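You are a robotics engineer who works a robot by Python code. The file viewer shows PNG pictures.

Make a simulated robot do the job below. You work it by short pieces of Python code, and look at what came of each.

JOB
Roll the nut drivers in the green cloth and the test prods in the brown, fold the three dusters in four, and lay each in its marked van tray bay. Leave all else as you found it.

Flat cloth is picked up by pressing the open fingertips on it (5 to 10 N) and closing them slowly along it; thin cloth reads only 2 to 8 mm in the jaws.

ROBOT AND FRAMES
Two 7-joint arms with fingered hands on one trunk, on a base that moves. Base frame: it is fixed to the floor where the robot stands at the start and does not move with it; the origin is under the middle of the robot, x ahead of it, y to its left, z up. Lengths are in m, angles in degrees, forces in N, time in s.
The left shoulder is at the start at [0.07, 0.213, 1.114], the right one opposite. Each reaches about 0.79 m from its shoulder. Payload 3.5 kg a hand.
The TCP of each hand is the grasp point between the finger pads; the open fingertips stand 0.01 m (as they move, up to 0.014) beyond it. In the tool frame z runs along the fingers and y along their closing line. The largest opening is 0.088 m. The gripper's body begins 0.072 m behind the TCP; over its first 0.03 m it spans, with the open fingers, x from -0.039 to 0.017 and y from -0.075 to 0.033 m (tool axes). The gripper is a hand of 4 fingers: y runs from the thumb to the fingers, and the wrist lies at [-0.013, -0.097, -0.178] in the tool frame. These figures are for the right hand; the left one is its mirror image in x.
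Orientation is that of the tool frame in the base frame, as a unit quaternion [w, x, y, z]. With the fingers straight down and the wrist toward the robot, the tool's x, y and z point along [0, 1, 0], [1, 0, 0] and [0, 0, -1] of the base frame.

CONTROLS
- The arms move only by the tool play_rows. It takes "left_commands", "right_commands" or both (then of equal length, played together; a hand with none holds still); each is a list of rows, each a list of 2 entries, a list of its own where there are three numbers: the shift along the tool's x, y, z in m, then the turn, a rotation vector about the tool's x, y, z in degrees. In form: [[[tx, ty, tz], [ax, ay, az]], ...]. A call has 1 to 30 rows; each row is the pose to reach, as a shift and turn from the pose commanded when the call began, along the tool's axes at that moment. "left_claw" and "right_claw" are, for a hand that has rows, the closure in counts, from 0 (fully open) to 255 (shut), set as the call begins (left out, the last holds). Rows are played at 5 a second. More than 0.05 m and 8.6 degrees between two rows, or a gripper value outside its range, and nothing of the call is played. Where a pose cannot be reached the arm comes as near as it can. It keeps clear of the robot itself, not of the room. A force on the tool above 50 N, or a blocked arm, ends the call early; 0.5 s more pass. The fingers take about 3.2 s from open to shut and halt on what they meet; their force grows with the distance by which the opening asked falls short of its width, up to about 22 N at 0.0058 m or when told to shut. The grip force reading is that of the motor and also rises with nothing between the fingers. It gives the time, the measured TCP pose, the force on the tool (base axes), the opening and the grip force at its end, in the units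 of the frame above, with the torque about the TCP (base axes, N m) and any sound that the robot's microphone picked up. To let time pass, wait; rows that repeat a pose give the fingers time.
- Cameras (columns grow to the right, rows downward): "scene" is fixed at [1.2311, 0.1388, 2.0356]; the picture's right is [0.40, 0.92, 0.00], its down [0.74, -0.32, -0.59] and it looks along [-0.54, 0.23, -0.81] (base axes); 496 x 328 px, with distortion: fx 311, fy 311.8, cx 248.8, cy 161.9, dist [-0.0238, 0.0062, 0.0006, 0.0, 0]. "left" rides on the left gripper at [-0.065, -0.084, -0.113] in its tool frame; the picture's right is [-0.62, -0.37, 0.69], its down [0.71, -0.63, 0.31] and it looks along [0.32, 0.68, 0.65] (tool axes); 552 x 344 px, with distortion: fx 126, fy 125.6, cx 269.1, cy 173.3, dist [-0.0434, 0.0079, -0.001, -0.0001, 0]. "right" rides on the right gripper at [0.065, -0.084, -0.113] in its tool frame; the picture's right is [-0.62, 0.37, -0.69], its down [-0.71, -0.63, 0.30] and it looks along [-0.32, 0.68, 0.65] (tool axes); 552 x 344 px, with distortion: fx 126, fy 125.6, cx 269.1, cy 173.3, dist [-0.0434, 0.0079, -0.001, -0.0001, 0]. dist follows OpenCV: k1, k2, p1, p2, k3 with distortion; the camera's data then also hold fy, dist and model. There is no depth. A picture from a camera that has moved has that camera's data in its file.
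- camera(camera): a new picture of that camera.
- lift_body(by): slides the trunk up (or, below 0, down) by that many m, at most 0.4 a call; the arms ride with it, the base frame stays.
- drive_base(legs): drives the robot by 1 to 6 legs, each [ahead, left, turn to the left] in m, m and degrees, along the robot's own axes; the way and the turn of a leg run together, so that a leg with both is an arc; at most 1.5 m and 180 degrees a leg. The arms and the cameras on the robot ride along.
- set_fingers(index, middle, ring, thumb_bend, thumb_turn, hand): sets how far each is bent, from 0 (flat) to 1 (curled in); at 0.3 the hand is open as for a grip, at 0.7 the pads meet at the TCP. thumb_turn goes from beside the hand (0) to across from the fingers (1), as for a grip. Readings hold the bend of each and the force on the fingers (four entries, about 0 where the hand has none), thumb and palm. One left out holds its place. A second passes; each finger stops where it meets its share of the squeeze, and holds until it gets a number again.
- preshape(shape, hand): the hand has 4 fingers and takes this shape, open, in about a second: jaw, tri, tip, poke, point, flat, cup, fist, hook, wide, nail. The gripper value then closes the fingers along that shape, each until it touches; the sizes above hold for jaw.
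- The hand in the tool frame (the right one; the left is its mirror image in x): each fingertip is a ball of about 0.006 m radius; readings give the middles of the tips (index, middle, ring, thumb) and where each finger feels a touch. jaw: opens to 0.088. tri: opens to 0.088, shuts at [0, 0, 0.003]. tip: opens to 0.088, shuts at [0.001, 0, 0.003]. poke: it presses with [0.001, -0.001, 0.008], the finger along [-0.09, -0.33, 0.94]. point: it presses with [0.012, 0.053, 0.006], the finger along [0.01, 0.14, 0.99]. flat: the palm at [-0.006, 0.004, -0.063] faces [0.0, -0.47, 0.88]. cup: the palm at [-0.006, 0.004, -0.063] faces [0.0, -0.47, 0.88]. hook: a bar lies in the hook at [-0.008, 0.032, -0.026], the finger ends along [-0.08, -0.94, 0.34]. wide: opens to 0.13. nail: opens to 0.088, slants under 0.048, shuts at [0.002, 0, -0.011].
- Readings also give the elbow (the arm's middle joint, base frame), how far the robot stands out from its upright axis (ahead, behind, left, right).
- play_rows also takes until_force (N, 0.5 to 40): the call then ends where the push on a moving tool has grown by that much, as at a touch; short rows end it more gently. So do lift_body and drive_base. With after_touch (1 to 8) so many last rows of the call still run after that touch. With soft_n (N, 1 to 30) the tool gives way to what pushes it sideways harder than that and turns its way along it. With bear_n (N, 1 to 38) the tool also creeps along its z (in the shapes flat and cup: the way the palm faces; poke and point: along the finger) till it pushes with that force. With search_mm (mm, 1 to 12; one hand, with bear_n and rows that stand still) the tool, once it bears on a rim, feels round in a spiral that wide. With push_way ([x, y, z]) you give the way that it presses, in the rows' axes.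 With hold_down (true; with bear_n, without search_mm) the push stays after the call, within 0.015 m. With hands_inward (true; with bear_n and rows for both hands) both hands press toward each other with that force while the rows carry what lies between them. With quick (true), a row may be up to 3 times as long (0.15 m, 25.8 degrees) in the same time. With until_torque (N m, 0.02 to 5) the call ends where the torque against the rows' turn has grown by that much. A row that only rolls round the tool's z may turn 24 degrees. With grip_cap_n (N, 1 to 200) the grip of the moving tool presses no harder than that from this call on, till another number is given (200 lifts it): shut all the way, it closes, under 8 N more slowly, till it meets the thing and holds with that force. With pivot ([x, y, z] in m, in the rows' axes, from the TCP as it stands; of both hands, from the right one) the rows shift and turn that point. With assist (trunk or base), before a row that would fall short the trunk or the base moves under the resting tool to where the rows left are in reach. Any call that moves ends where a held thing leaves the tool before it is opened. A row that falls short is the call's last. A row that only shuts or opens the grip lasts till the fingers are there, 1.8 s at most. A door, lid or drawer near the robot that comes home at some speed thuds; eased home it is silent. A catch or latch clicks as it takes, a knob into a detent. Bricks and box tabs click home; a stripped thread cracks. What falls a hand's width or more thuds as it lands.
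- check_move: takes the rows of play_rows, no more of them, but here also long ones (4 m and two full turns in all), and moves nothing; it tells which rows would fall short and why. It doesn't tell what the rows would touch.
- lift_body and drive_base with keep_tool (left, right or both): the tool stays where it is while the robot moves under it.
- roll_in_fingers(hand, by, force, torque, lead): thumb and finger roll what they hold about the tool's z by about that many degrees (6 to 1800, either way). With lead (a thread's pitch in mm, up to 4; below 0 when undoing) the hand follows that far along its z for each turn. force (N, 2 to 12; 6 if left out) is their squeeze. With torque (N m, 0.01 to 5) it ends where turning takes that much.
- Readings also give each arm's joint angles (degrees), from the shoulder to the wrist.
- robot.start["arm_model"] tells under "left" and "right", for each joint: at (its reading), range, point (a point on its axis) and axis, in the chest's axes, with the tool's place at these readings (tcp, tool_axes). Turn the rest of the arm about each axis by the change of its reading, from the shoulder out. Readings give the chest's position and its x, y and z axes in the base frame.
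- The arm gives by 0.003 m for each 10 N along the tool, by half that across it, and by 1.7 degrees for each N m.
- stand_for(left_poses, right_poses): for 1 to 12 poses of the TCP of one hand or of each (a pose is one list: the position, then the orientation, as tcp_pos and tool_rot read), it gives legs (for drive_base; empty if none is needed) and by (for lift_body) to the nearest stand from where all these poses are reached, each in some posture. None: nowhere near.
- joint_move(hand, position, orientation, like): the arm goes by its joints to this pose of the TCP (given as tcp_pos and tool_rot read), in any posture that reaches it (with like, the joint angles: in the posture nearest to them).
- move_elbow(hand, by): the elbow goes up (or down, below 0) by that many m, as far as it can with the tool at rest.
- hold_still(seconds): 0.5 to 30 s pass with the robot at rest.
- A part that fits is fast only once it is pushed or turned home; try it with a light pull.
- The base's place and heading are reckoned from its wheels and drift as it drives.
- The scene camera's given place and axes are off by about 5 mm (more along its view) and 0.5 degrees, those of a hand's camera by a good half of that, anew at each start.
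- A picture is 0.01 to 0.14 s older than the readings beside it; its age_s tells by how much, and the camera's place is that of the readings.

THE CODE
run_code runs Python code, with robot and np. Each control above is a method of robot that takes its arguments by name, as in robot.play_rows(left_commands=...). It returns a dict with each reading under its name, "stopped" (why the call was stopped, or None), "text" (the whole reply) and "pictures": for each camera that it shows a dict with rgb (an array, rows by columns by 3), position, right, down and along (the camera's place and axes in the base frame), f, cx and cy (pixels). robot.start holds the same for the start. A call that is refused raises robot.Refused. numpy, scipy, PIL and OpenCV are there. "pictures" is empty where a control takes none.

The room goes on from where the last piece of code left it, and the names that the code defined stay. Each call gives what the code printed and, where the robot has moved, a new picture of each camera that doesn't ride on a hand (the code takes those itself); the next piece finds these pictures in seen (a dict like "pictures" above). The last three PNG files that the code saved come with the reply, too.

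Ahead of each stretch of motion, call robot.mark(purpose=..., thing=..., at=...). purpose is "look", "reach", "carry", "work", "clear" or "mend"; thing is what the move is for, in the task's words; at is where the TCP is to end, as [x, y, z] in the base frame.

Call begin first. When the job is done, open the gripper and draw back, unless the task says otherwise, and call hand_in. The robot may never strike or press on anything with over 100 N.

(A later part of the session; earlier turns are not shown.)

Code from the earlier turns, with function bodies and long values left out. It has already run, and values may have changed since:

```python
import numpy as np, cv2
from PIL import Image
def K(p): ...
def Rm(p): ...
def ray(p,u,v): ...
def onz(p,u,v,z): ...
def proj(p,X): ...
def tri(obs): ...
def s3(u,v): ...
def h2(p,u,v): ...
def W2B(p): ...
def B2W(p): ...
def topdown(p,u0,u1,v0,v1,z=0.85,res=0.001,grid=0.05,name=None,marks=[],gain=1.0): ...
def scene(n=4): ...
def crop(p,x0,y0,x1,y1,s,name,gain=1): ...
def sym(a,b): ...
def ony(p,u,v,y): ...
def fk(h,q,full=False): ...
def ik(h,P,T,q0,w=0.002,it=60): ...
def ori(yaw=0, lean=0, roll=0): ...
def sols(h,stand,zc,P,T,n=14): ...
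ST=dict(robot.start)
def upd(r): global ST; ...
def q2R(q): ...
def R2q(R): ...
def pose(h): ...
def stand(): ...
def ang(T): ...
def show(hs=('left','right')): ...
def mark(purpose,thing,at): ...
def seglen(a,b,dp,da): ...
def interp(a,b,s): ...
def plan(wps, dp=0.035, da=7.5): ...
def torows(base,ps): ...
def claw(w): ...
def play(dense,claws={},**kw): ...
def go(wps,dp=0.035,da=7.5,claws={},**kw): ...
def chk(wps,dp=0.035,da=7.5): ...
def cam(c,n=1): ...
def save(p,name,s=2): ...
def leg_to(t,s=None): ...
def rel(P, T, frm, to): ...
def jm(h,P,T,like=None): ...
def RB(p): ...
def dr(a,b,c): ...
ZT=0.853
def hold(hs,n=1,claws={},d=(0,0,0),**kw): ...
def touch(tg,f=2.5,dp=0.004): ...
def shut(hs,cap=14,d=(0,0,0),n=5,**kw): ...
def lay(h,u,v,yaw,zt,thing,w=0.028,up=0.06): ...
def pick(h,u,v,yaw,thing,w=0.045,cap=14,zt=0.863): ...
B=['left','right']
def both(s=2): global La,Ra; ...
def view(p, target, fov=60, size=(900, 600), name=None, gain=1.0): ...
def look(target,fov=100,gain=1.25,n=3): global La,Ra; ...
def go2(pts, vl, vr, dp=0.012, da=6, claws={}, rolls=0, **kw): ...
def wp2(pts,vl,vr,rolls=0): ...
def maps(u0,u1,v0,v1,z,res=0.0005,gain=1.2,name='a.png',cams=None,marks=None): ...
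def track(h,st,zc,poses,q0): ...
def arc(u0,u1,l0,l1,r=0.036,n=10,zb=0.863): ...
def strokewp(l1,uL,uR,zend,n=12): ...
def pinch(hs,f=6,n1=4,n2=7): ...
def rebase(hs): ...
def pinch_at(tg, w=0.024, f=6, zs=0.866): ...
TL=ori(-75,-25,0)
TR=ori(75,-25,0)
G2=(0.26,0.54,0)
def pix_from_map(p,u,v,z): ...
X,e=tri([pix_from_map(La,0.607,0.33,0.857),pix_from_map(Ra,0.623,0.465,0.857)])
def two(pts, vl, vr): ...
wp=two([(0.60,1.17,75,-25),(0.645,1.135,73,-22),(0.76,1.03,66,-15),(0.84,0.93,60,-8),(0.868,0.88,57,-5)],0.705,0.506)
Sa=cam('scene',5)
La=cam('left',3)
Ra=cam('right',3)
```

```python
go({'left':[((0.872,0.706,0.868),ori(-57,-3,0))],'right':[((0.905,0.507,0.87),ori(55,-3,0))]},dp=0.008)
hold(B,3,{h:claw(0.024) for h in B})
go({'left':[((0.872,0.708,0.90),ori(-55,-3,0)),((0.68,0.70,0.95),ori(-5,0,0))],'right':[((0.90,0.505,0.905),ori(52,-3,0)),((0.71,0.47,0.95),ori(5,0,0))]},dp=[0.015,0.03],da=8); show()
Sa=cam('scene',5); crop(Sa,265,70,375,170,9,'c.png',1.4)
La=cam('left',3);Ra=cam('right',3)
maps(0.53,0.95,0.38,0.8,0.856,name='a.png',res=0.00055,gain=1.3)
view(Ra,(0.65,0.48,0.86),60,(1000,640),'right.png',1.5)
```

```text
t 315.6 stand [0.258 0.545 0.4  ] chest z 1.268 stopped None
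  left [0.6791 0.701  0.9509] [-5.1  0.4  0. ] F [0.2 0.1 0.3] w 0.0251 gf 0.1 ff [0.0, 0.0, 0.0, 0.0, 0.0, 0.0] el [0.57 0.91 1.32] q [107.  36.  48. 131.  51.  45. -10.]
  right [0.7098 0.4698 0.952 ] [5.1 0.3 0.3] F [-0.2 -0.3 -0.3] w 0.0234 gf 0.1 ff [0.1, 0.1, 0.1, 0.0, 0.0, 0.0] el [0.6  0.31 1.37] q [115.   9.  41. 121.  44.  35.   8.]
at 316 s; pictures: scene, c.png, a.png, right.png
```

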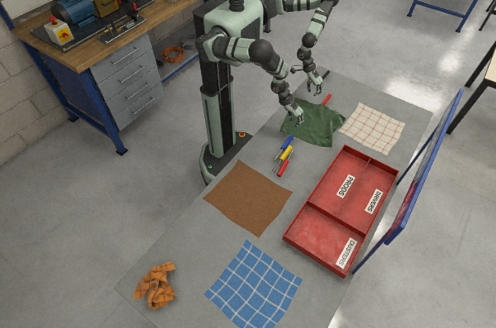

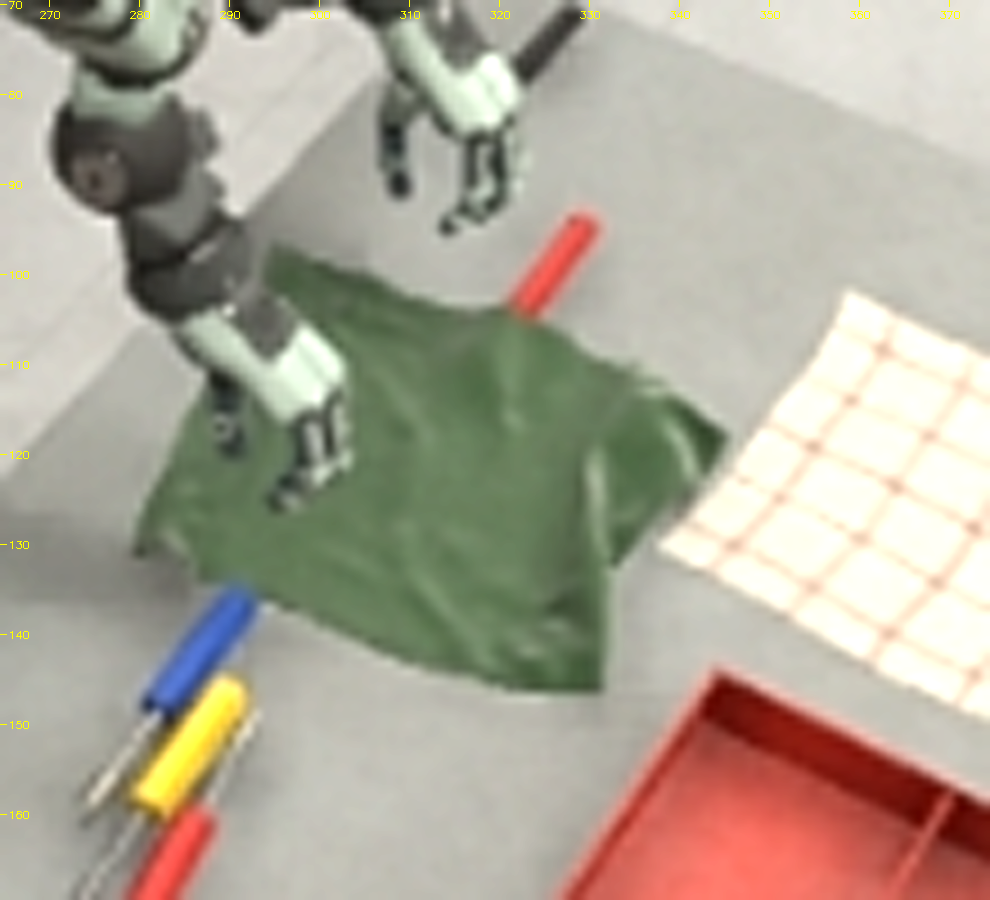

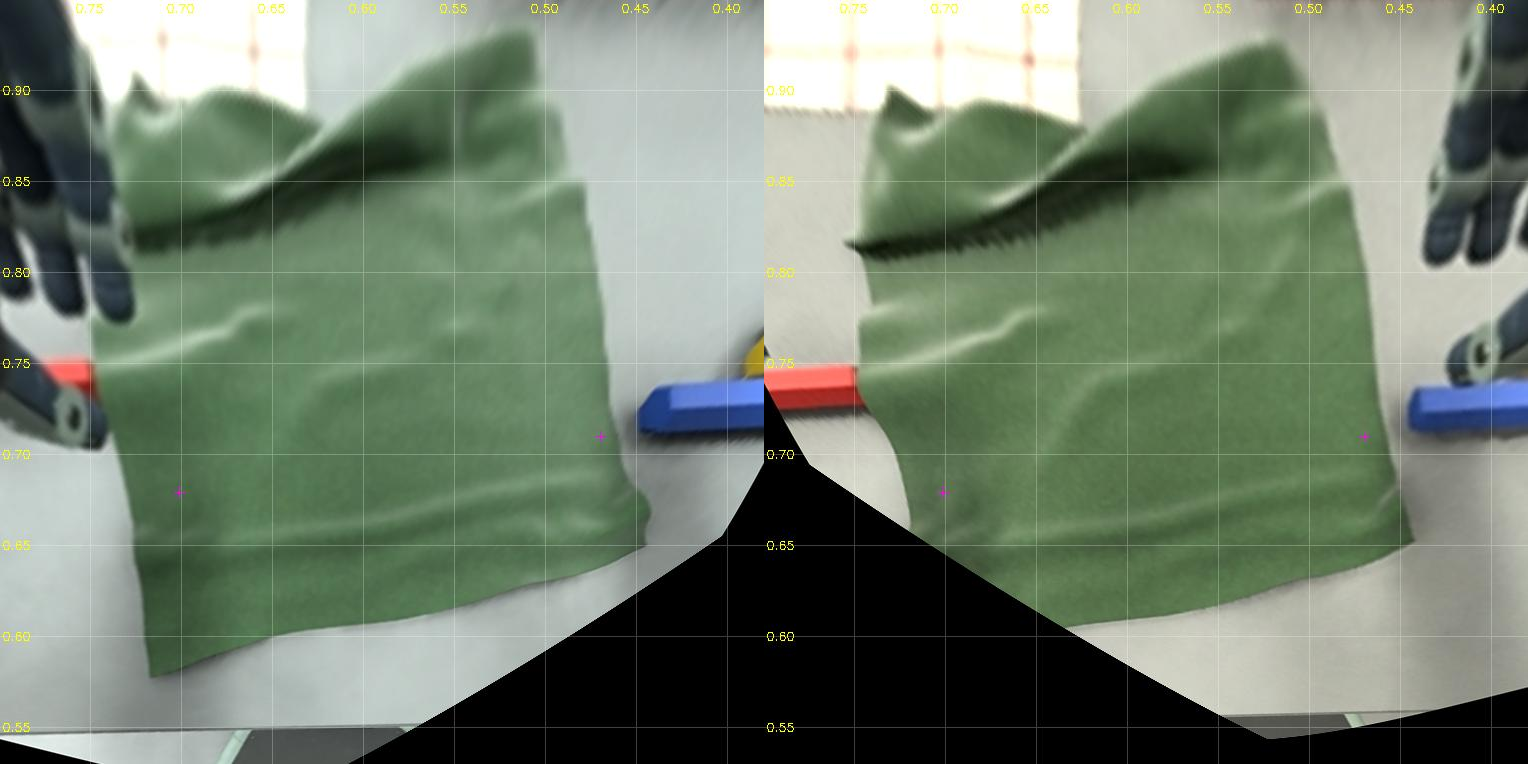

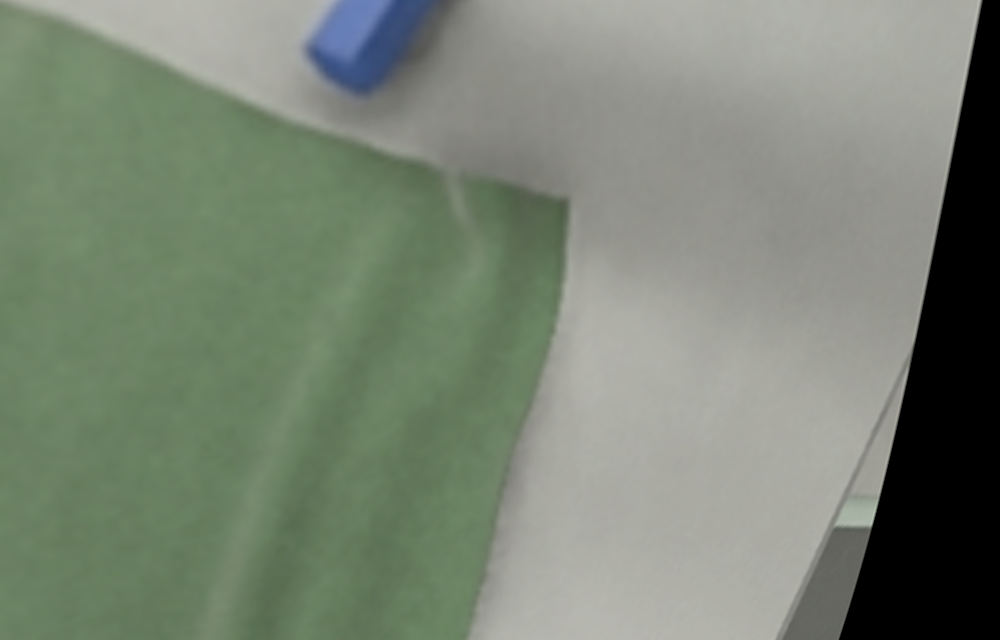

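```python
mark('reach','blue nut driver',(0.72,0.42,0.863))
go({'left':[((0.728,0.785,0.925),ori(2,0,0))],'right':[((0.715,0.42,0.925),ori(0,0,0))]},dp=0.02,claws={'left':claw(0.04),'right':claw(0.04)}); show()
La=cam('left',3);Ra=cam('right',3)
topdown(La,0.65,0.82,0.66,0.92,z=0.861,res=0.0003,name='a.png',marks=[pose('left')[0]]);
topdown(Ra,0.65,0.85,0.18,0.5,z=0.864,res=0.0003,name='b.png',marks=[pose('right')[0]]);
```

```text
t 317.4 stand [0.258 0.545 0.4  ] chest z 1.2693 stopped None
  left [0.7285 0.7842 0.9248] [ 2.  -0.3 -0.3] F [ 0.1 -0.2  0.2] w 0.0389 gf 0.1 ff [0.0, 0.0, 0.0, 0.0, 0.0, 0.0] el [0.53 0.98 1.3 ] q [105.  51.  44. 119.  34.  40. -34.]
  right [0.7152 0.4198 0.9242] [-0.3  0.   0. ] F [-0.1 -0.   0.2] w 0.0393 gf 0.1 ff [0.0, 0.0, 0.1, 0.0, 0.1, 0.0] el [0.61 0.28 1.35] q [112.  14.  34. 120.  40.  40.   5.]
at 317 s; pictures: scene, a.png, b.png
```

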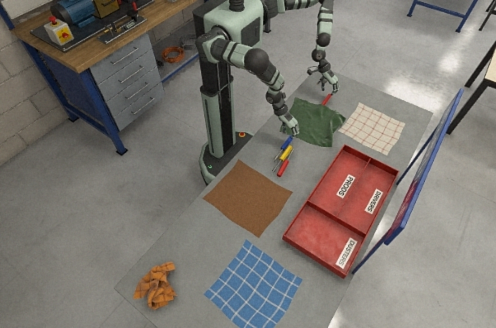

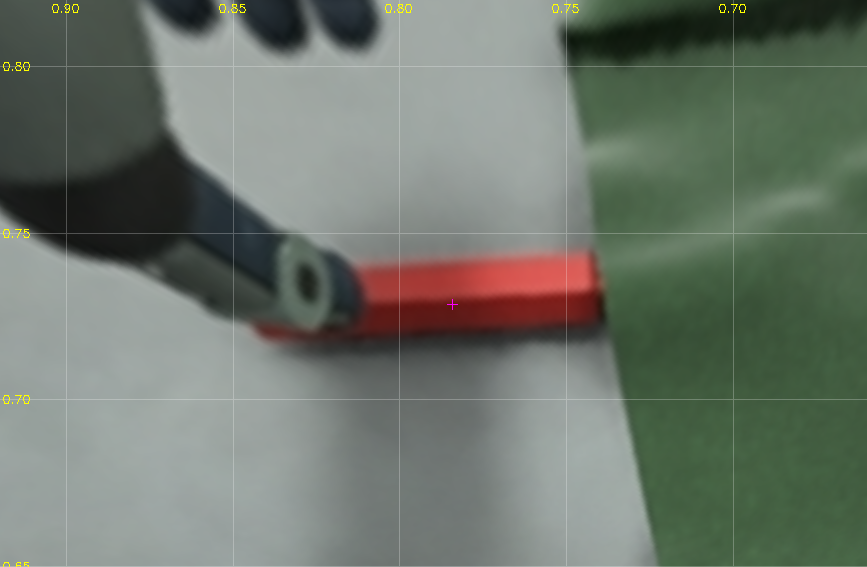

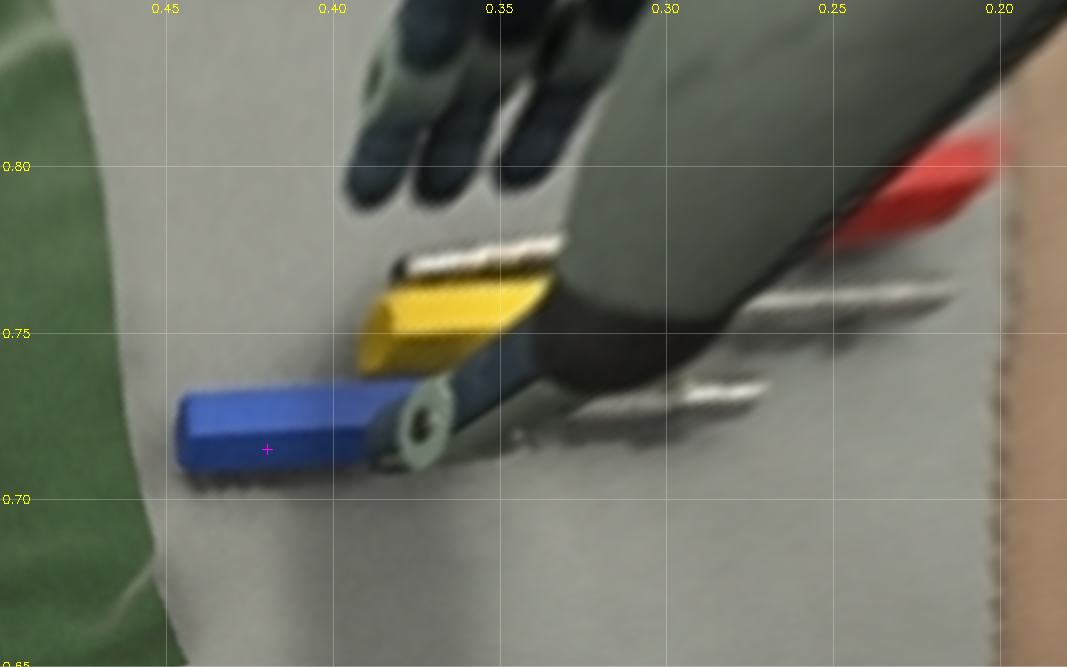

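```python
TL=ori(2.5,0,0);TR=ori(4,0,0)
go({'left':[((0.731,0.785,0.895),TL),((0.731,0.785,0.874),TL)],'right':[((0.7205,0.421,0.895),TR),((0.7205,0.421,0.874),TR)]},dp=[0.016,0.011])
touch({'left':((0.731,0.785,0.855),TL),'right':((0.7205,0.421,0.855),TR)}); show()
shut(B,cap=14,d=(0,0,0.001),n=7); show()
PL,_=pose('left');PR,_=pose('right')
mark('mend','red test prod',(0.728,0.86,0.864))
go({'left':[(PL+[0,0.015,0.003],TL),(PL+[-0.003,0.075,0.003],TL),(PL+[-0.003,0.075,0.0],TL)],'right':[(PR+[0,0,0.02],TR),((0.705,0.48,0.92),ori(8,0,0)),((0.70,0.51,0.925),ori(10,0,0))]},dp=0.015); show()
hold(['left'],3,{'left':claw(0.03)})
c0=np.array([0.61,0.58,0]);aa=np.radians(10);ca=np.array([np.cos(aa),np.sin(aa),0]);cl=np.array([-np.sin(aa),np.cos(aa),0])
def C(a,l,z=0): return c0+a*ca+l*cl+[0,0,z]
mark('carry','blue nut driver',C(0.089,0.077,0.864))
PL,_=pose('left')
go({'left':[(PL+[0,0,0.03],TL),((0.70,0.88,0.96),TL)],'right':[((0.695,0.57,0.925),ori(12,0,0)),(C(0.089,0.077,0.915),ori(13,0,0))]},dp=0.025); show()
La=cam('left',3);Ra=cam('right',3)
topdown(Ra,0.55,0.85,0.42,0.8,z=0.917,res=0.0005,name='a.png',marks=[pose('right')[0]]);
maps(0.53,0.95,0.38,0.95,0.856,name='b.png',res=0.0007,gain=1.3,marks=[C(0,0),C(0.089,0),C(0.155,0),C(0.12,0.14),C(0.12,-0.14)])
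```

```text
t 320.9 stand [0.258 0.545 0.4  ] chest z 1.2692 stopped stopped in row 5 (right hand): the force on the tool changed by as much as was asked; the commanded pose now lies on the row's line, as far along as the tool got
  left [0.7316 0.785  0.8608] [ 2.4  0.  -0.2] F [0.  0.  0.1] w 0.0389 gf 0.1 ff [0.1, 0.0, 0.1, 0.0, 0.0, 0.0] el [0.55 0.96 1.27] q [ 95.  46.  40. 110.  21.  42. -41.]
  right [0.721  0.4217 0.8614] [ 4.1  0.2 -0.1] F [-0.1  0.1 -0.3] w 0.0393 gf 0.1 ff [0.0, 0.1, 0.0, 0.1, 0.0, 0.0] el [0.62 0.28 1.3 ] q [102.  13.  29. 111.  26.  43.  -9.]
t 323.6 stand [0.258 0.545 0.4  ] chest z 1.2693 stopped None
  left [0.7317 0.7847 0.8625] [ 2.5  0.1 -0.1] F [0.2 0.1 1. ] w 0.0152 gf 14.2 ff [7.2, 2.7, 2.0, 0.0, 11.7, 0.1] el [0.55 0.96 1.27] q [ 95.  46.  40. 111.  21.  42. -40.]
  right [0.7209 0.4217 0.8617] [ 4.1  0.2 -0.1] F [-0.1 -0.1 -0.2] w 0.0135 gf 14.1 ff [8.2, 4.6, 1.2, 0.0, 13.4, 0.0] el [0.62 0.28 1.3 ] q [102.  14.  29. 111.  26.  43.  -9.]
t 326.2 stand [0.258 0.545 0.4  ] chest z 1.2693 stopped None
  left [0.7286 0.8603 0.8625] [ 2.5 -0.2 -0. ] F [-0.2  0.1  1.2] w 0.0139 gf 14.2 ff [6.5, 2.8, 2.4, 0.1, 11.4, 0.0] el [0.5  1.   1.27] q [100.  57.  32. 108.  11.  34. -54.]
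  right [0.6996 0.51   0.9251] [ 9.7 -0.1 -0.2] F [-0.  -0.2 -0.8] w 0.0129 gf 14.1 ff [9.0, 3.6, 0.7, 0.1, 12.8, 0.1] el [0.61 0.34 1.35] q [110.   2.  42. 117.  44.  38.   8.]
t 330.9 stand [0.258 0.545 0.4  ] chest z 1.2697 stopped None
  left [0.7001 0.8798 0.9601] [2.5 0.1 0.1] F [0. 0. 0.] w 0.029 gf 0.2 ff [0.0, 0.0, 0.0, 0.0, 0.1, 0.1] el [0.42 1.04 1.3 ] q [122.  74.  34. 123.  35.  31. -54.]
  right [0.683  0.6706 0.9152] [13.3 -0.5  0.1] F [ 0.  -0.1 -0.8] w 0.0125 gf 13.7 ff [9.5, 2.9, 1.0, 0.0, 12.6, 0.0] el [0.6  0.44 1.28] q [ 94. -17.  60.  91.  62.  34.   5.]
at 331 s; pictures: scene, a.png, b.png
```

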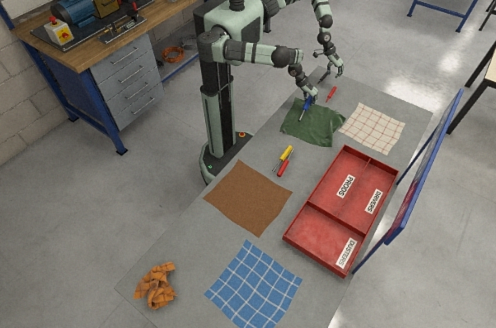

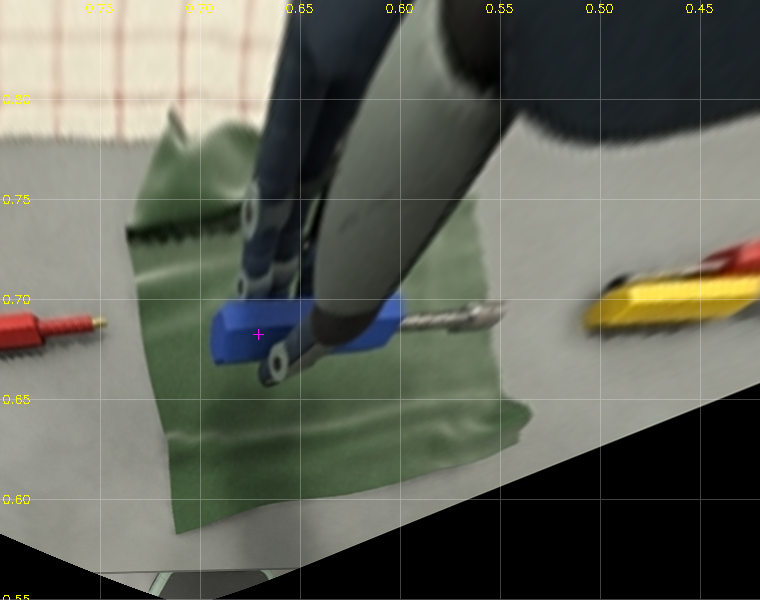

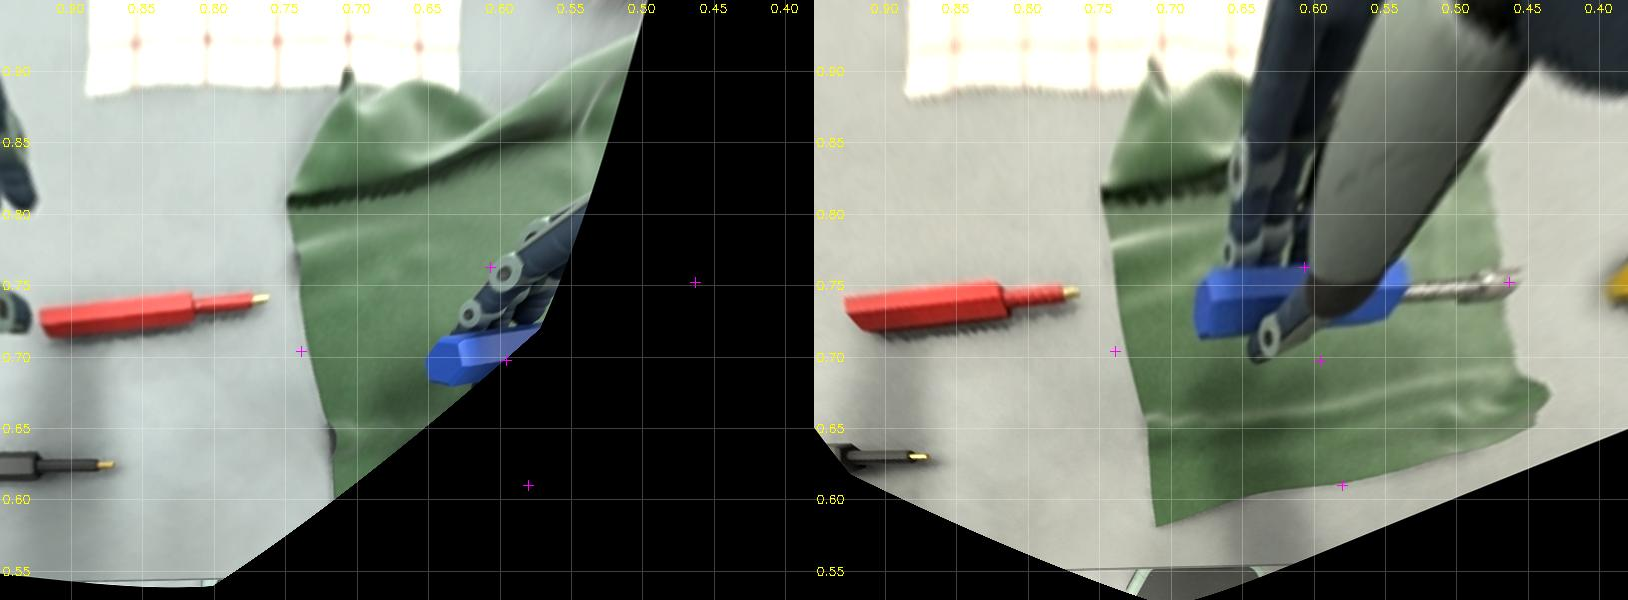

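```python
def lay2(h,P,yaw,w=0.026,f=3.0):
    T=ori(yaw,0); P=np.array(P)
    go({h:[(P+[0,0,0.03],T),(P+[0,0,0.011],T)]},dp=[0.02,0.01])
    touch({h:(P+[0,0,-0.007],T)},f=f); show([h])
    P,T=pose(h)
    hold([h],3,{h:claw(w)},d=(0,0,0.001))
    go({h:[(P+[0,0,0.03],T)]},dp=0.015)
lay2('right',C(0.089,0.077,0.863),13)
mark('reach','red nut driver',(0.787,0.27,0.863))
go({'right':[((0.70,0.60,0.93),ori(12,0,0)),((0.778,0.275,0.925),ori(12,0,0))]},dp=[0.03,0.045],claws={'right':claw(0.026)}); show()
La=cam('left',3);Ra=cam('right',3)
topdown(Ra,0.7,0.86,0.17,0.42,z=0.864,res=0.0003,name='a.png',marks=[pose('right')[0]]);
topdown(La,0.55,0.85,0.42,0.8,z=0.864,res=0.0005,name='b.png',marks=[C(0,0),C(0.089,0),C(0.089,0.1),C(0.089,-0.075),C(0.155,0),C(0.12,0.14),C(0.12,-0.14)]);
```

```text
t 333.8 stand [0.258 0.545 0.4  ] chest z 1.2706 stopped stopped in row 5 (right hand): the force on the tool changed by as much as was asked; the commanded pose now lies on the row's line, as far along as the tool got
  right [0.6833 0.6724 0.8622] [12.8  0.2  0.3] F [-0.1  0.3  0.8] w 0.0125 gf 13.9 ff [9.3, 4.0, 1.4, 0.0, 14.2, 0.1] el [0.6  0.43 1.22] q [ 82. -15.  61.  82.  58.  41.  -6.]
t 338.9 stand [0.258 0.545 0.4  ] chest z 1.2699 stopped None
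  left [0.6996 0.8794 0.9599] [2.5 0.1 0.1] F [-0.2  0.1  0.2] w 0.029 gf 0.0 ff [0.0, 0.1, 0.0, 0.1, 0.0, 0.1] el [0.42 1.04 1.3 ] q [122.  74.  34. 123.  35.  31. -54.]
  right [0.7775 0.2743 0.9247] [12.2 -0.3 -0. ] F [0.1 0.2 0.2] w 0.0271 gf 0.0 ff [0.0, 0.0, 0.1, 0.0, 0.1, 0.1] el [0.51 0.1  1.29] q [102.  57.  46. 105.  23.  21. -64.]
at 339 s; pictures: scene, a.png, b.png
```

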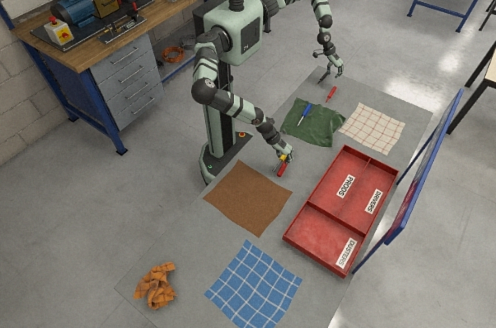

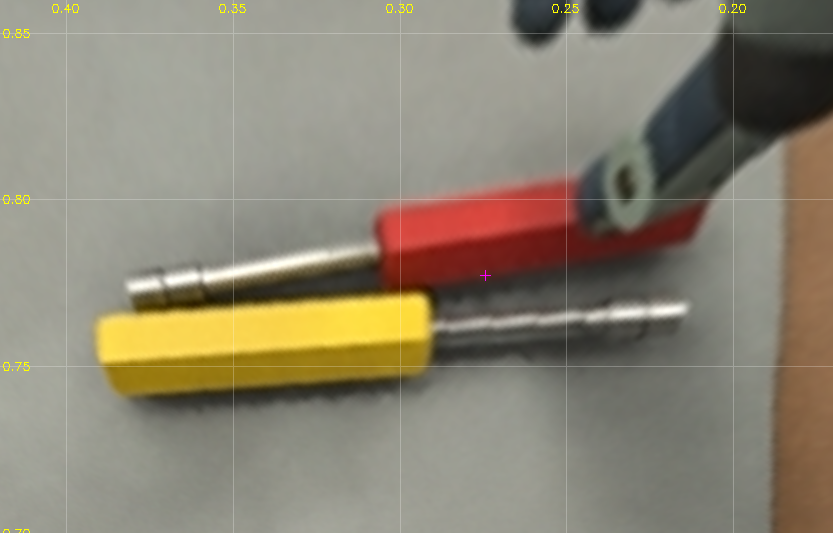

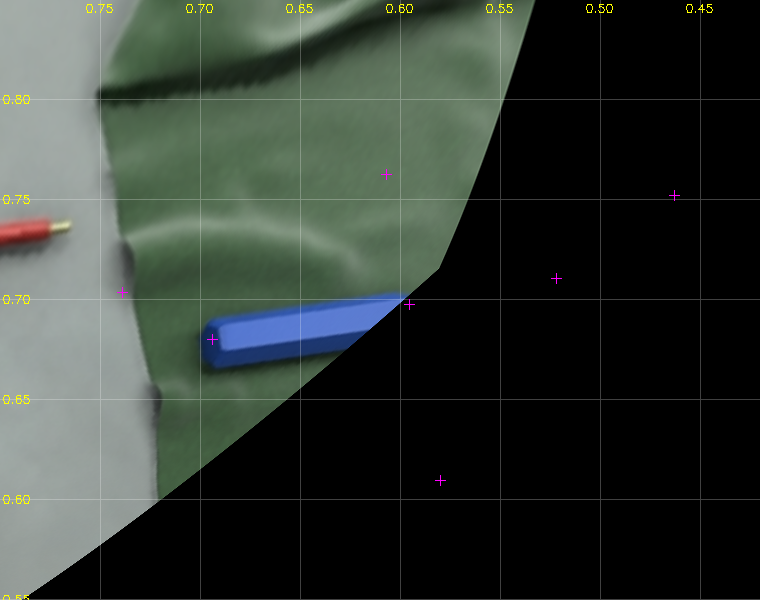

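```python
w=pick('right',0.7908,0.272,9,'red nut driver',w=0.029,zt=0.862)
if 0.011<w<0.026:
    P,T=pose('right')
    tgt=C(0.121,-0.038,0.863)
    mark('carry','red nut driver',tgt)
    go({'right':[(P+[0.003,0,0.025],T),(P+[0,0.03,0.065],T),(tgt+[0,-0.01,0.06],ori(12,0,0))]},dp=[0.0125,0.025,0.045])
La=cam('left',3);Ra=cam('right',3);show(['right'])
topdown(Ra,0.6,0.85,0.42,0.78,z=0.864,res=0.0005,name='a.png',marks=[pose('right')[0],C(0.089,0),C(0.089,0.1),C(0.089,-0.075)]);
topdown(Ra,0.6,0.85,0.42,0.78,z=0.925,res=0.0005,name='b.png',marks=[pose('right')[0]]);
```

```text
t 341.8 stand [0.258 0.545 0.4  ] chest z 1.2694 stopped stopped in row 5 (right hand): the force on the tool changed by as much as was asked; the commanded pose now lies on the row's line, as far along as the tool got
  right [0.7906 0.272  0.8624] [8.9 0.3 0. ] F [0.1 0.2 0.4] w 0.0297 gf 0.0 ff [0.6, 0.1, 0.1, 0.0, 0.0, 0.0] el [0.53 0.12 1.25] q [ 91.  50.  46.  95.  15.  22. -62.]
t 344.1 stand [0.258 0.545 0.4  ] chest z 1.2694 stopped None
  right [0.7907 0.2716 0.8626] [ 8.9 -0.2  0.2] F [-0.1 -0.2  0.1] w 0.0162 gf 14.0 ff [7.7, 4.2, 0.9, 0.0, 11.9, 0.1] el [0.53 0.12 1.25] q [ 91.  50.  46.  95.  14.  22. -63.]
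t 347.7 stand [0.258 0.545 0.4  ] chest z 1.27 stopped None
  right [0.737  0.5548 0.9233] [11.9  0.2 -0.5] F [ 0.  -0.1 -0.7] w 0.0162 gf 14.0 ff [7.1, 4.1, 1.6, 0.0, 12.1, 0.0] el [0.62 0.31 1.27] q [ 93.   9.  63. 102.  56.  38. -13.]
at 348 s; pictures: scene, a.png, b.png
```

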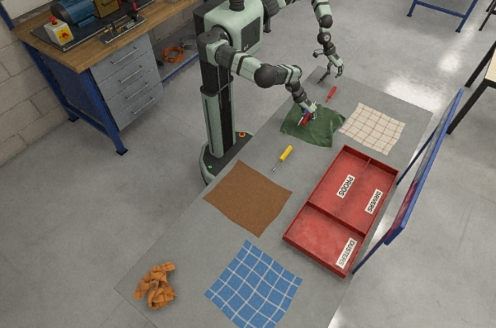

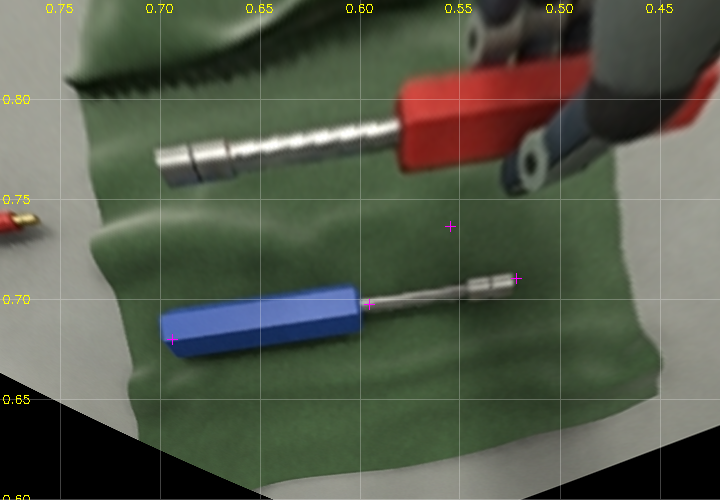

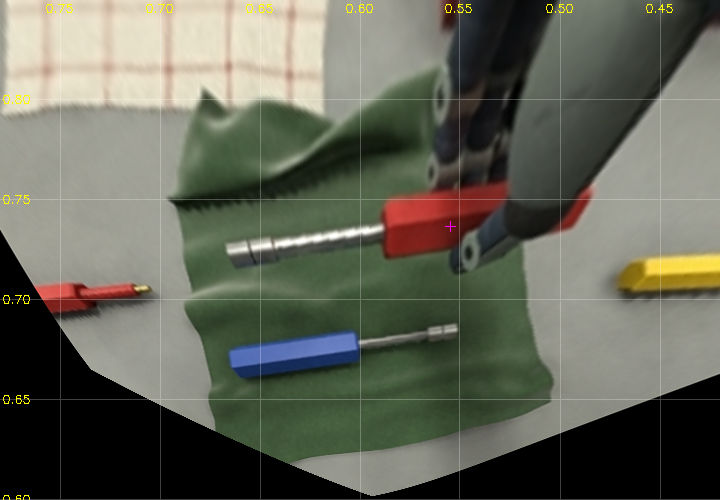

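```python
lay2('right',(0.7335,0.5675,0.863),11)
mark('reach','yellow nut driver',(0.755,0.335,0.863))
go({'right':[((0.74,0.53,0.925),ori(9,0,0)),((0.745,0.345,0.925),ori(3,0,0))]},dp=[0.03,0.04],claws={'right':claw(0.026)}); show(['right'])
La=cam('left',3);Ra=cam('right',3)
topdown(Ra,0.68,0.84,0.17,0.42,z=0.864,res=0.0003,name='a.png',marks=[pose('right')[0]]);
Sa=cam('scene',5); crop(Sa,265,85,365,180,9,'c.png',1.3)
```

```text
t 350.4 stand [0.258 0.545 0.4  ] chest z 1.27 stopped stopped in row 5 (right hand): the force on the tool changed by as much as was asked; the commanded pose now lies on the row's line, as far along as the tool got
  right [0.7333 0.5687 0.8617] [10.9  0.1  0.2] F [-0.2  0.   0.1] w 0.0162 gf 13.8 ff [7.3, 4.2, 1.4, 0.0, 12.0, 0.0] el [0.62 0.34 1.23] q [ 86.   4.  58.  93.  47.  42. -17.]
t 355.1 stand [0.258 0.545 0.4  ] chest z 1.2701 stopped None
  right [0.7446 0.3448 0.925 ] [ 2.9 -0.3 -0.3] F [ 0.1  0.3 -0.1] w 0.0261 gf 0.2 ff [0.0, 0.1, 0.0, 0.0, 0.0, 0.0] el [0.55 0.14 1.29] q [101.  46.  50. 116.  36.  39. -36.]
at 355 s; pictures: scene, a.png, c.png
```

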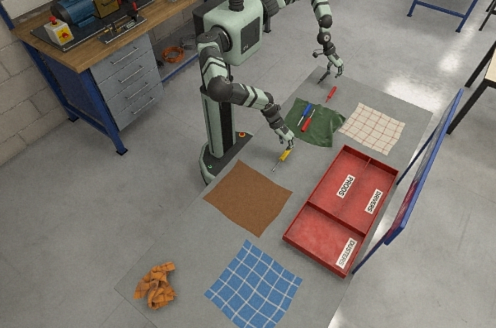

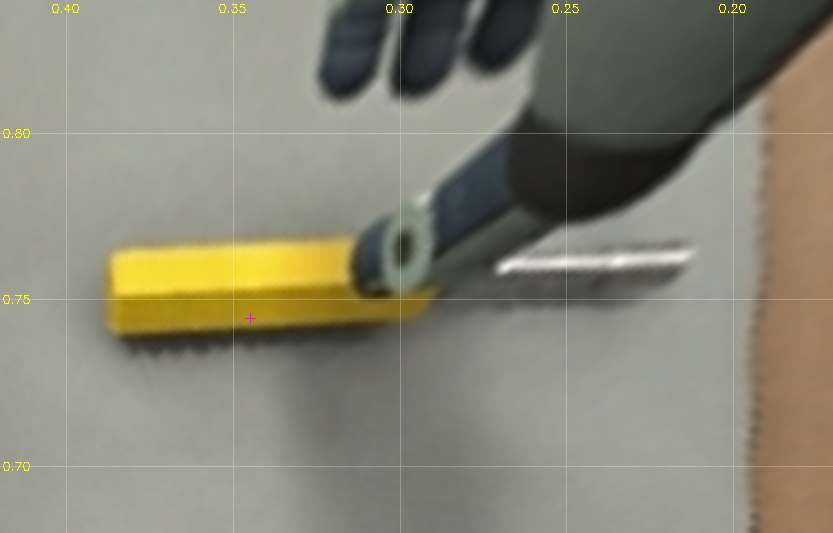

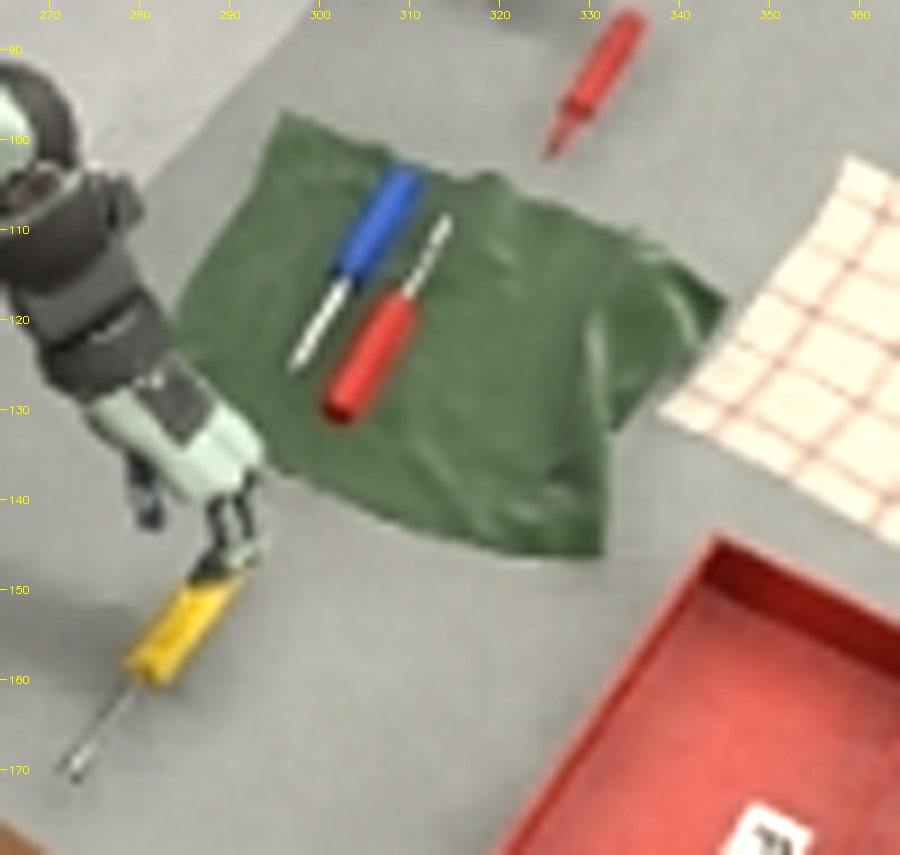

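```python
w=pick('right',0.7555,0.328,3,'yellow nut driver',w=0.04,zt=0.862)
if 0.011<w<0.026:
    P,T=pose('right')
    tgt=np.array((0.7555,0.644,0.863))
    mark('carry','yellow nut driver',tgt)
    go({'right':[(P+[0.0,0,0.025],T),(P+[0,0.03,0.065],T),(tgt+[0,-0.005,0.06],ori(11,0,0))]},dp=[0.0125,0.025,0.045])
La=cam('left',3);Ra=cam('right',3);show(['right'])
topdown(Ra,0.6,0.85,0.42,0.78,z=0.864,res=0.0005,name='a.png',marks=[pose('right')[0]]);
topdown(Ra,0.6,0.85,0.42,0.78,z=0.925,res=0.0005,name='b.png',marks=[pose('right')[0]]);
```

```text
t 357.9 stand [0.258 0.545 0.4  ] chest z 1.269 stopped stopped in row 5 (right hand): the force on the tool changed by as much as was asked; the commanded pose now lies on the row's line, as far along as the tool got
  right [0.756  0.3281 0.8618] [2.9 0.  0.3] F [ 0.  -0.1  0.3] w 0.0393 gf 0.0 ff [0.3, 0.1, 0.0, 0.0, 0.0, 0.0] el [0.55 0.14 1.25] q [ 91.  45.  46. 105.  21.  38. -48.]
t 360.4 stand [0.258 0.545 0.4  ] chest z 1.2691 stopped None
  right [0.7553 0.3285 0.8626] [2.9 0.1 0.1] F [-0.1 -0.  -0.3] w 0.0178 gf 14.1 ff [7.0, 3.4, 2.3, 0.0, 12.0, 0.0] el [0.55 0.14 1.25] q [ 92.  45.  46. 106.  22.  38. -47.]
t 363.2 stand [0.258 0.545 0.4  ] chest z 1.2687 stopped None
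  right [0.7549 0.638  0.9231] [11.2  0.1 -0.2] F [-0.1 -0.3 -0.6] w 0.0182 gf 13.7 ff [5.9, 3.8, 3.1, 0.0, 12.4, 0.0] el [0.62 0.39 1.26] q [ 91.  -7.  65.  83.  58.  32. -13.]
at 363 s; pictures: scene, a.png, b.png
```

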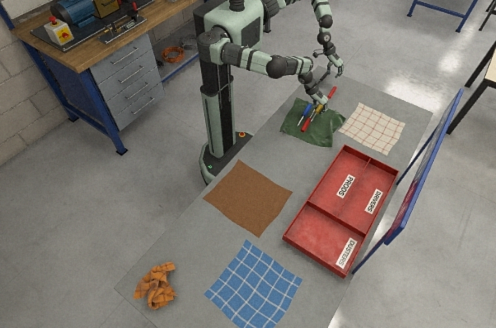

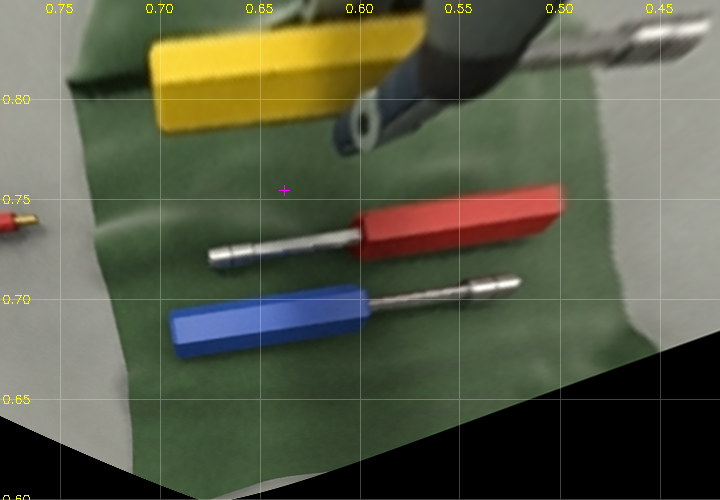

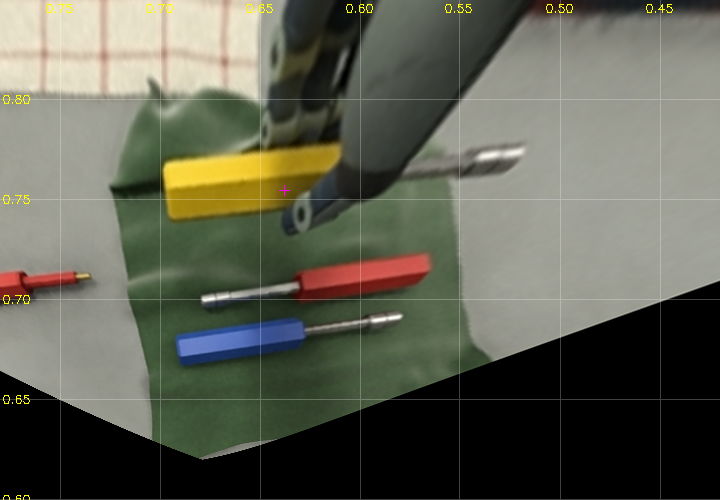

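```python
lay2('right',(0.756,0.647,0.863),12.5)
mark('reach','green cloth near edge',(0.597,0.685,0.862))
wp={'right':[((0.73,0.60,0.93),ori(35,0,0)),((0.648,0.478,0.92),ori(95,0,0))],'left':[((0.67,0.83,0.95),ori(-20,0,0)),((0.60,0.685,0.92),ori(-75,0,0))]}
print(chk(wp))
go(wp,dp=0.025,da=8)
for h in B: upd(robot.preshape(shape='tip',hand=h))
show(); print(ST['left_fingertips'],ST['right_fingertips'],ST['left_bend'])
La=cam('left',3);Ra=cam('right',3)
maps(0.53,0.83,0.4,0.8,0.855,name='a.png',res=0.0005,gain=1.3)
save(Ra,'right.png')
```

```text
t 366.0 stand [0.258 0.545 0.4  ] chest z 1.2686 stopped stopped in row 5 (right hand): the force on the tool changed by as much as was asked; the commanded pose now lies on the row's line, as far along as the tool got
  right [0.7566 0.6479 0.8614] [12.5 -0.1  0. ] F [ 0.3 -0.2  0.4] w 0.0185 gf 14.0 ff [7.1, 3.7, 1.5, 0.0, 12.4, 0.0] el [0.61 0.41 1.22] q [ 84. -10.  58.  74.  47.  33. -19.]
every row is in reach
left fingertips at the last pose, as now bent (base frame): [[0.169, 0.878, 0.917], [0.179, 0.888, 0.917], [0.188, 0.898, 0.92], [0.141, 0.912, 0.917]]
right fingertips at the last pose, as now bent (base frame): [[0.29, 0.757, 0.917], [0.301, 0.765, 0.916], [0.312, 0.774, 0.92], [0.317, 0.729, 0.917]]
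t 373.2 stand [0.258 0.545 0.4  ] chest z 1.2685 stopped None
  left [0.6    0.6842 0.9202] [-75.    0.1   0.2] F [0.1 0.2 0.3] w 0.0812 gf 0.1 ff [0.0, 0.0, 0.0, 0.0, 0.0, 0.0] el [0.52 0.98 1.3 ] q [ 106.   53.   35.  129.   14.    7. -108.]
  right [0.6477 0.4778 0.9197] [95.  -0.  -0.3] F [ 0.3  0.1 -0.3] w 0.0818 gf 0.1 ff [0.1, 0.0, 0.1, 0.0, 0.0, 0.1] el [0.59 0.2  1.32] q [ 106.   30.   36.  111.    8.  -11. -108.]
[[-0.0005, 0.0485, 0.0024], [0.0072, -0.0034, -0.0403], [0.0214, -0.0059, -0.0458], [-0.0006, -0.05, 0.001]] [[-0.0001, 0.0488, 0.0023], [-0.008, -0.003, -0.0364], [-0.0214, -0.0063, -0.045], [-0.0005, -0.0485, 0.0025]] [0.31, 0.93, 0.95, 0.34, 0.98]
at 375 s; pictures: scene, a.png, right.png
```

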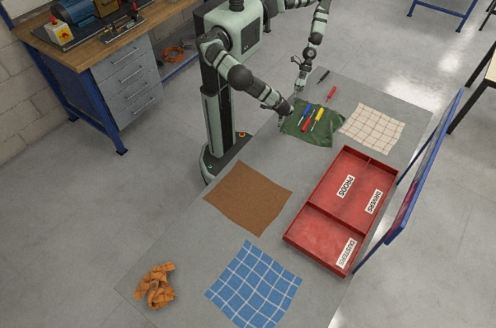

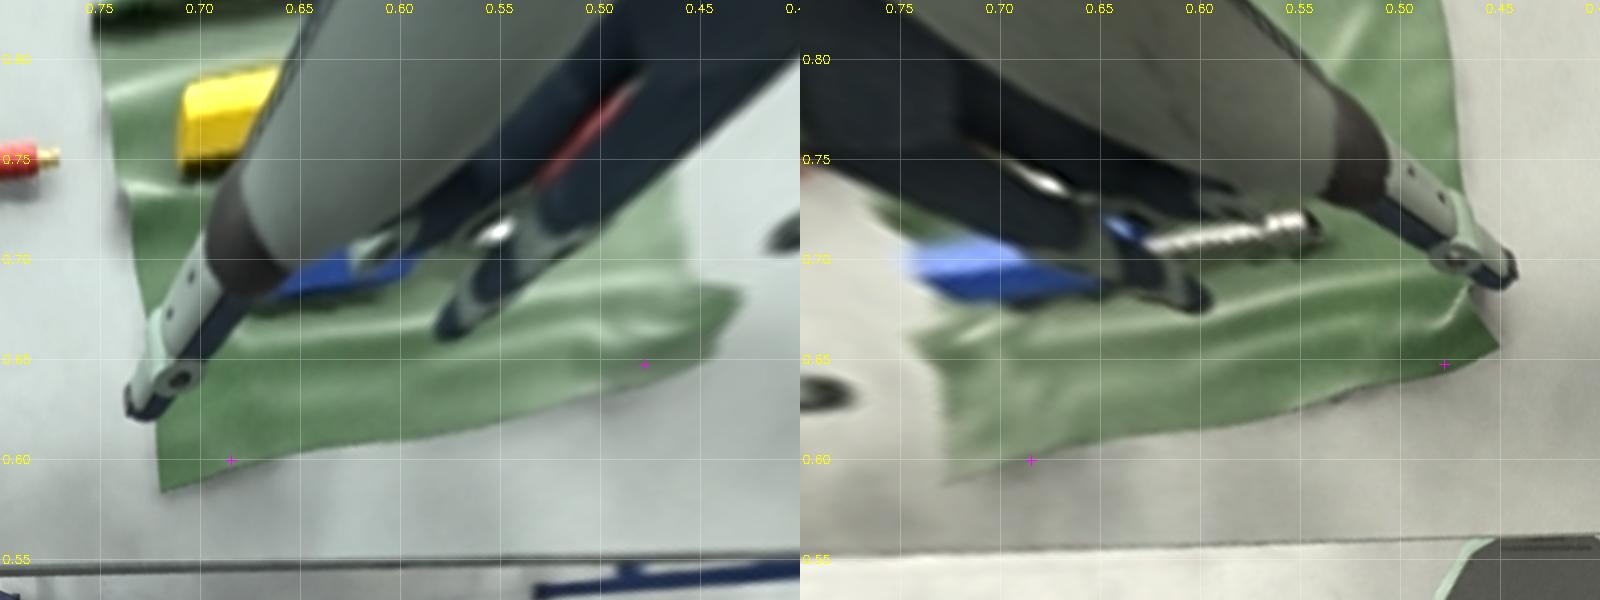

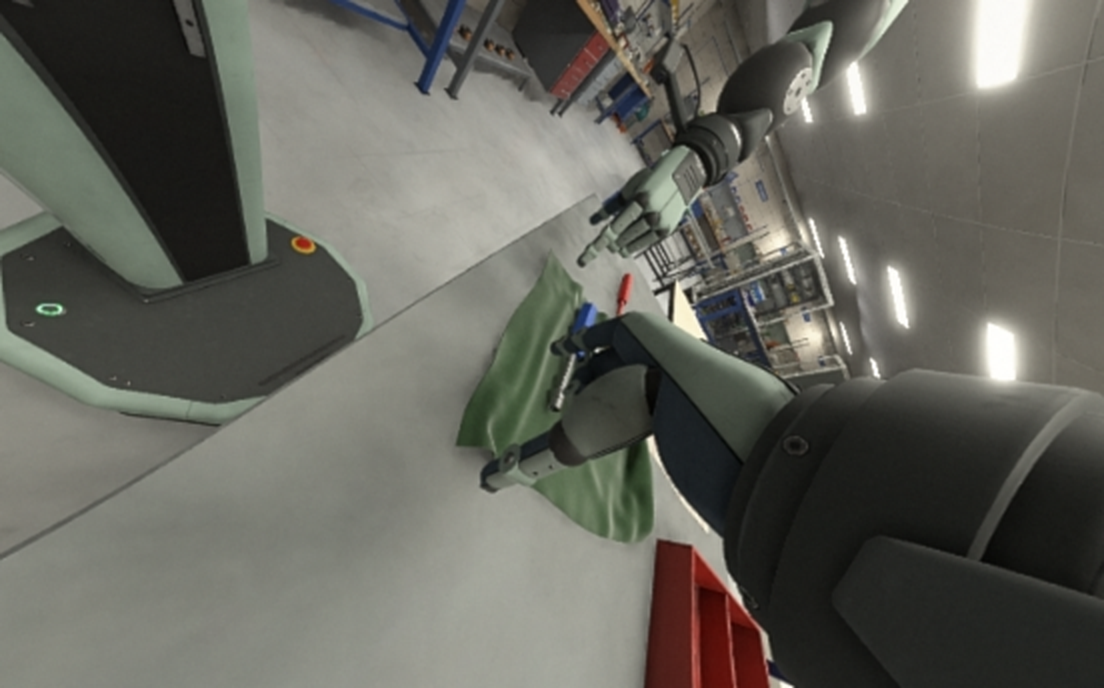

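```python
print(ST.keys())
show(B)
```

```text
dict_keys(['stopped', 'text', 'time_s', 'left_tcp_pos', 'left_tool_rot', 'left_ft_force', 'left_ft_torque', 'left_grip_width', 'left_grip_force', 'left_shape', 'left_bend', 'left_finger forces', 'left_fingertips', 'left_joint angles', 'left_elbow', 'right_tcp_pos', 'right_tool_rot', 'right_ft_force', 'right_ft_torque', 'right_grip_width', 'right_grip_force', 'right_shape', 'right_bend', 'right_finger forces', 'right_fingertips', 'right_joint angles', 'right_elbow', 'trunk travel left (down, up)', 'robot x, y, heading', 'stands out', 'chest position', 'chest axes', 'pictures', 'arm_model', "right joints allow a turn about the tool's z of", "left joints allow a turn about the tool's z of", 'left_touch', 'stopped in row 8 (left hand)', 'left_mean force', 'right_mean force', 'right_touch', 'stopped in row 5 (right hand)', 'stopped in row 6 (right hand)', 'stopped in row 6 (left hand)', 'stopped in row 5 (left hand)', 'stopped in row 3 (right hand)'])
t 373.2 stand [0.258 0.545 0.4  ] chest z 1.2685 stopped None
  left [0.6    0.6842 0.9202] [-75.    0.1   0.2] F [0.1 0.2 0.3] w 0.0812 gf 0.1 ff [0.0, 0.0, 0.0, 0.0, 0.0, 0.0] el [0.52 0.98 1.3 ] q [ 106.   53.   35.  129.   14.    7. -108.]
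  right [0.6477 0.4778 0.9197] [95.  -0.  -0.3] F [ 0.3  0.1 -0.3] w 0.0818 gf 0.1 ff [0.1, 0.0, 0.1, 0.0, 0.0, 0.1] el [0.59 0.2  1.32] q [ 106.   30.   36.  111.    8.  -11. -108.]
at 375 s; pictures: none, as the robot has not moved
```

```python
Sa=cam('scene',4); La=cam('left',3); Ra=cam('right',3)
maps(0.53,1.0,0.38,0.82,ZT+0.005,res=0.0006,name='a.png')
topdown(Sa,0.5,1.28,-0.6,1.08,z=ZT,res=0.0012,name='b.png')
Image.fromarray(Sa['rgb']).resize((1488,984),Image.BICUBIC).save('c.png')
```

```text
at 379 s; pictures: a.png, b.png, c.png
```

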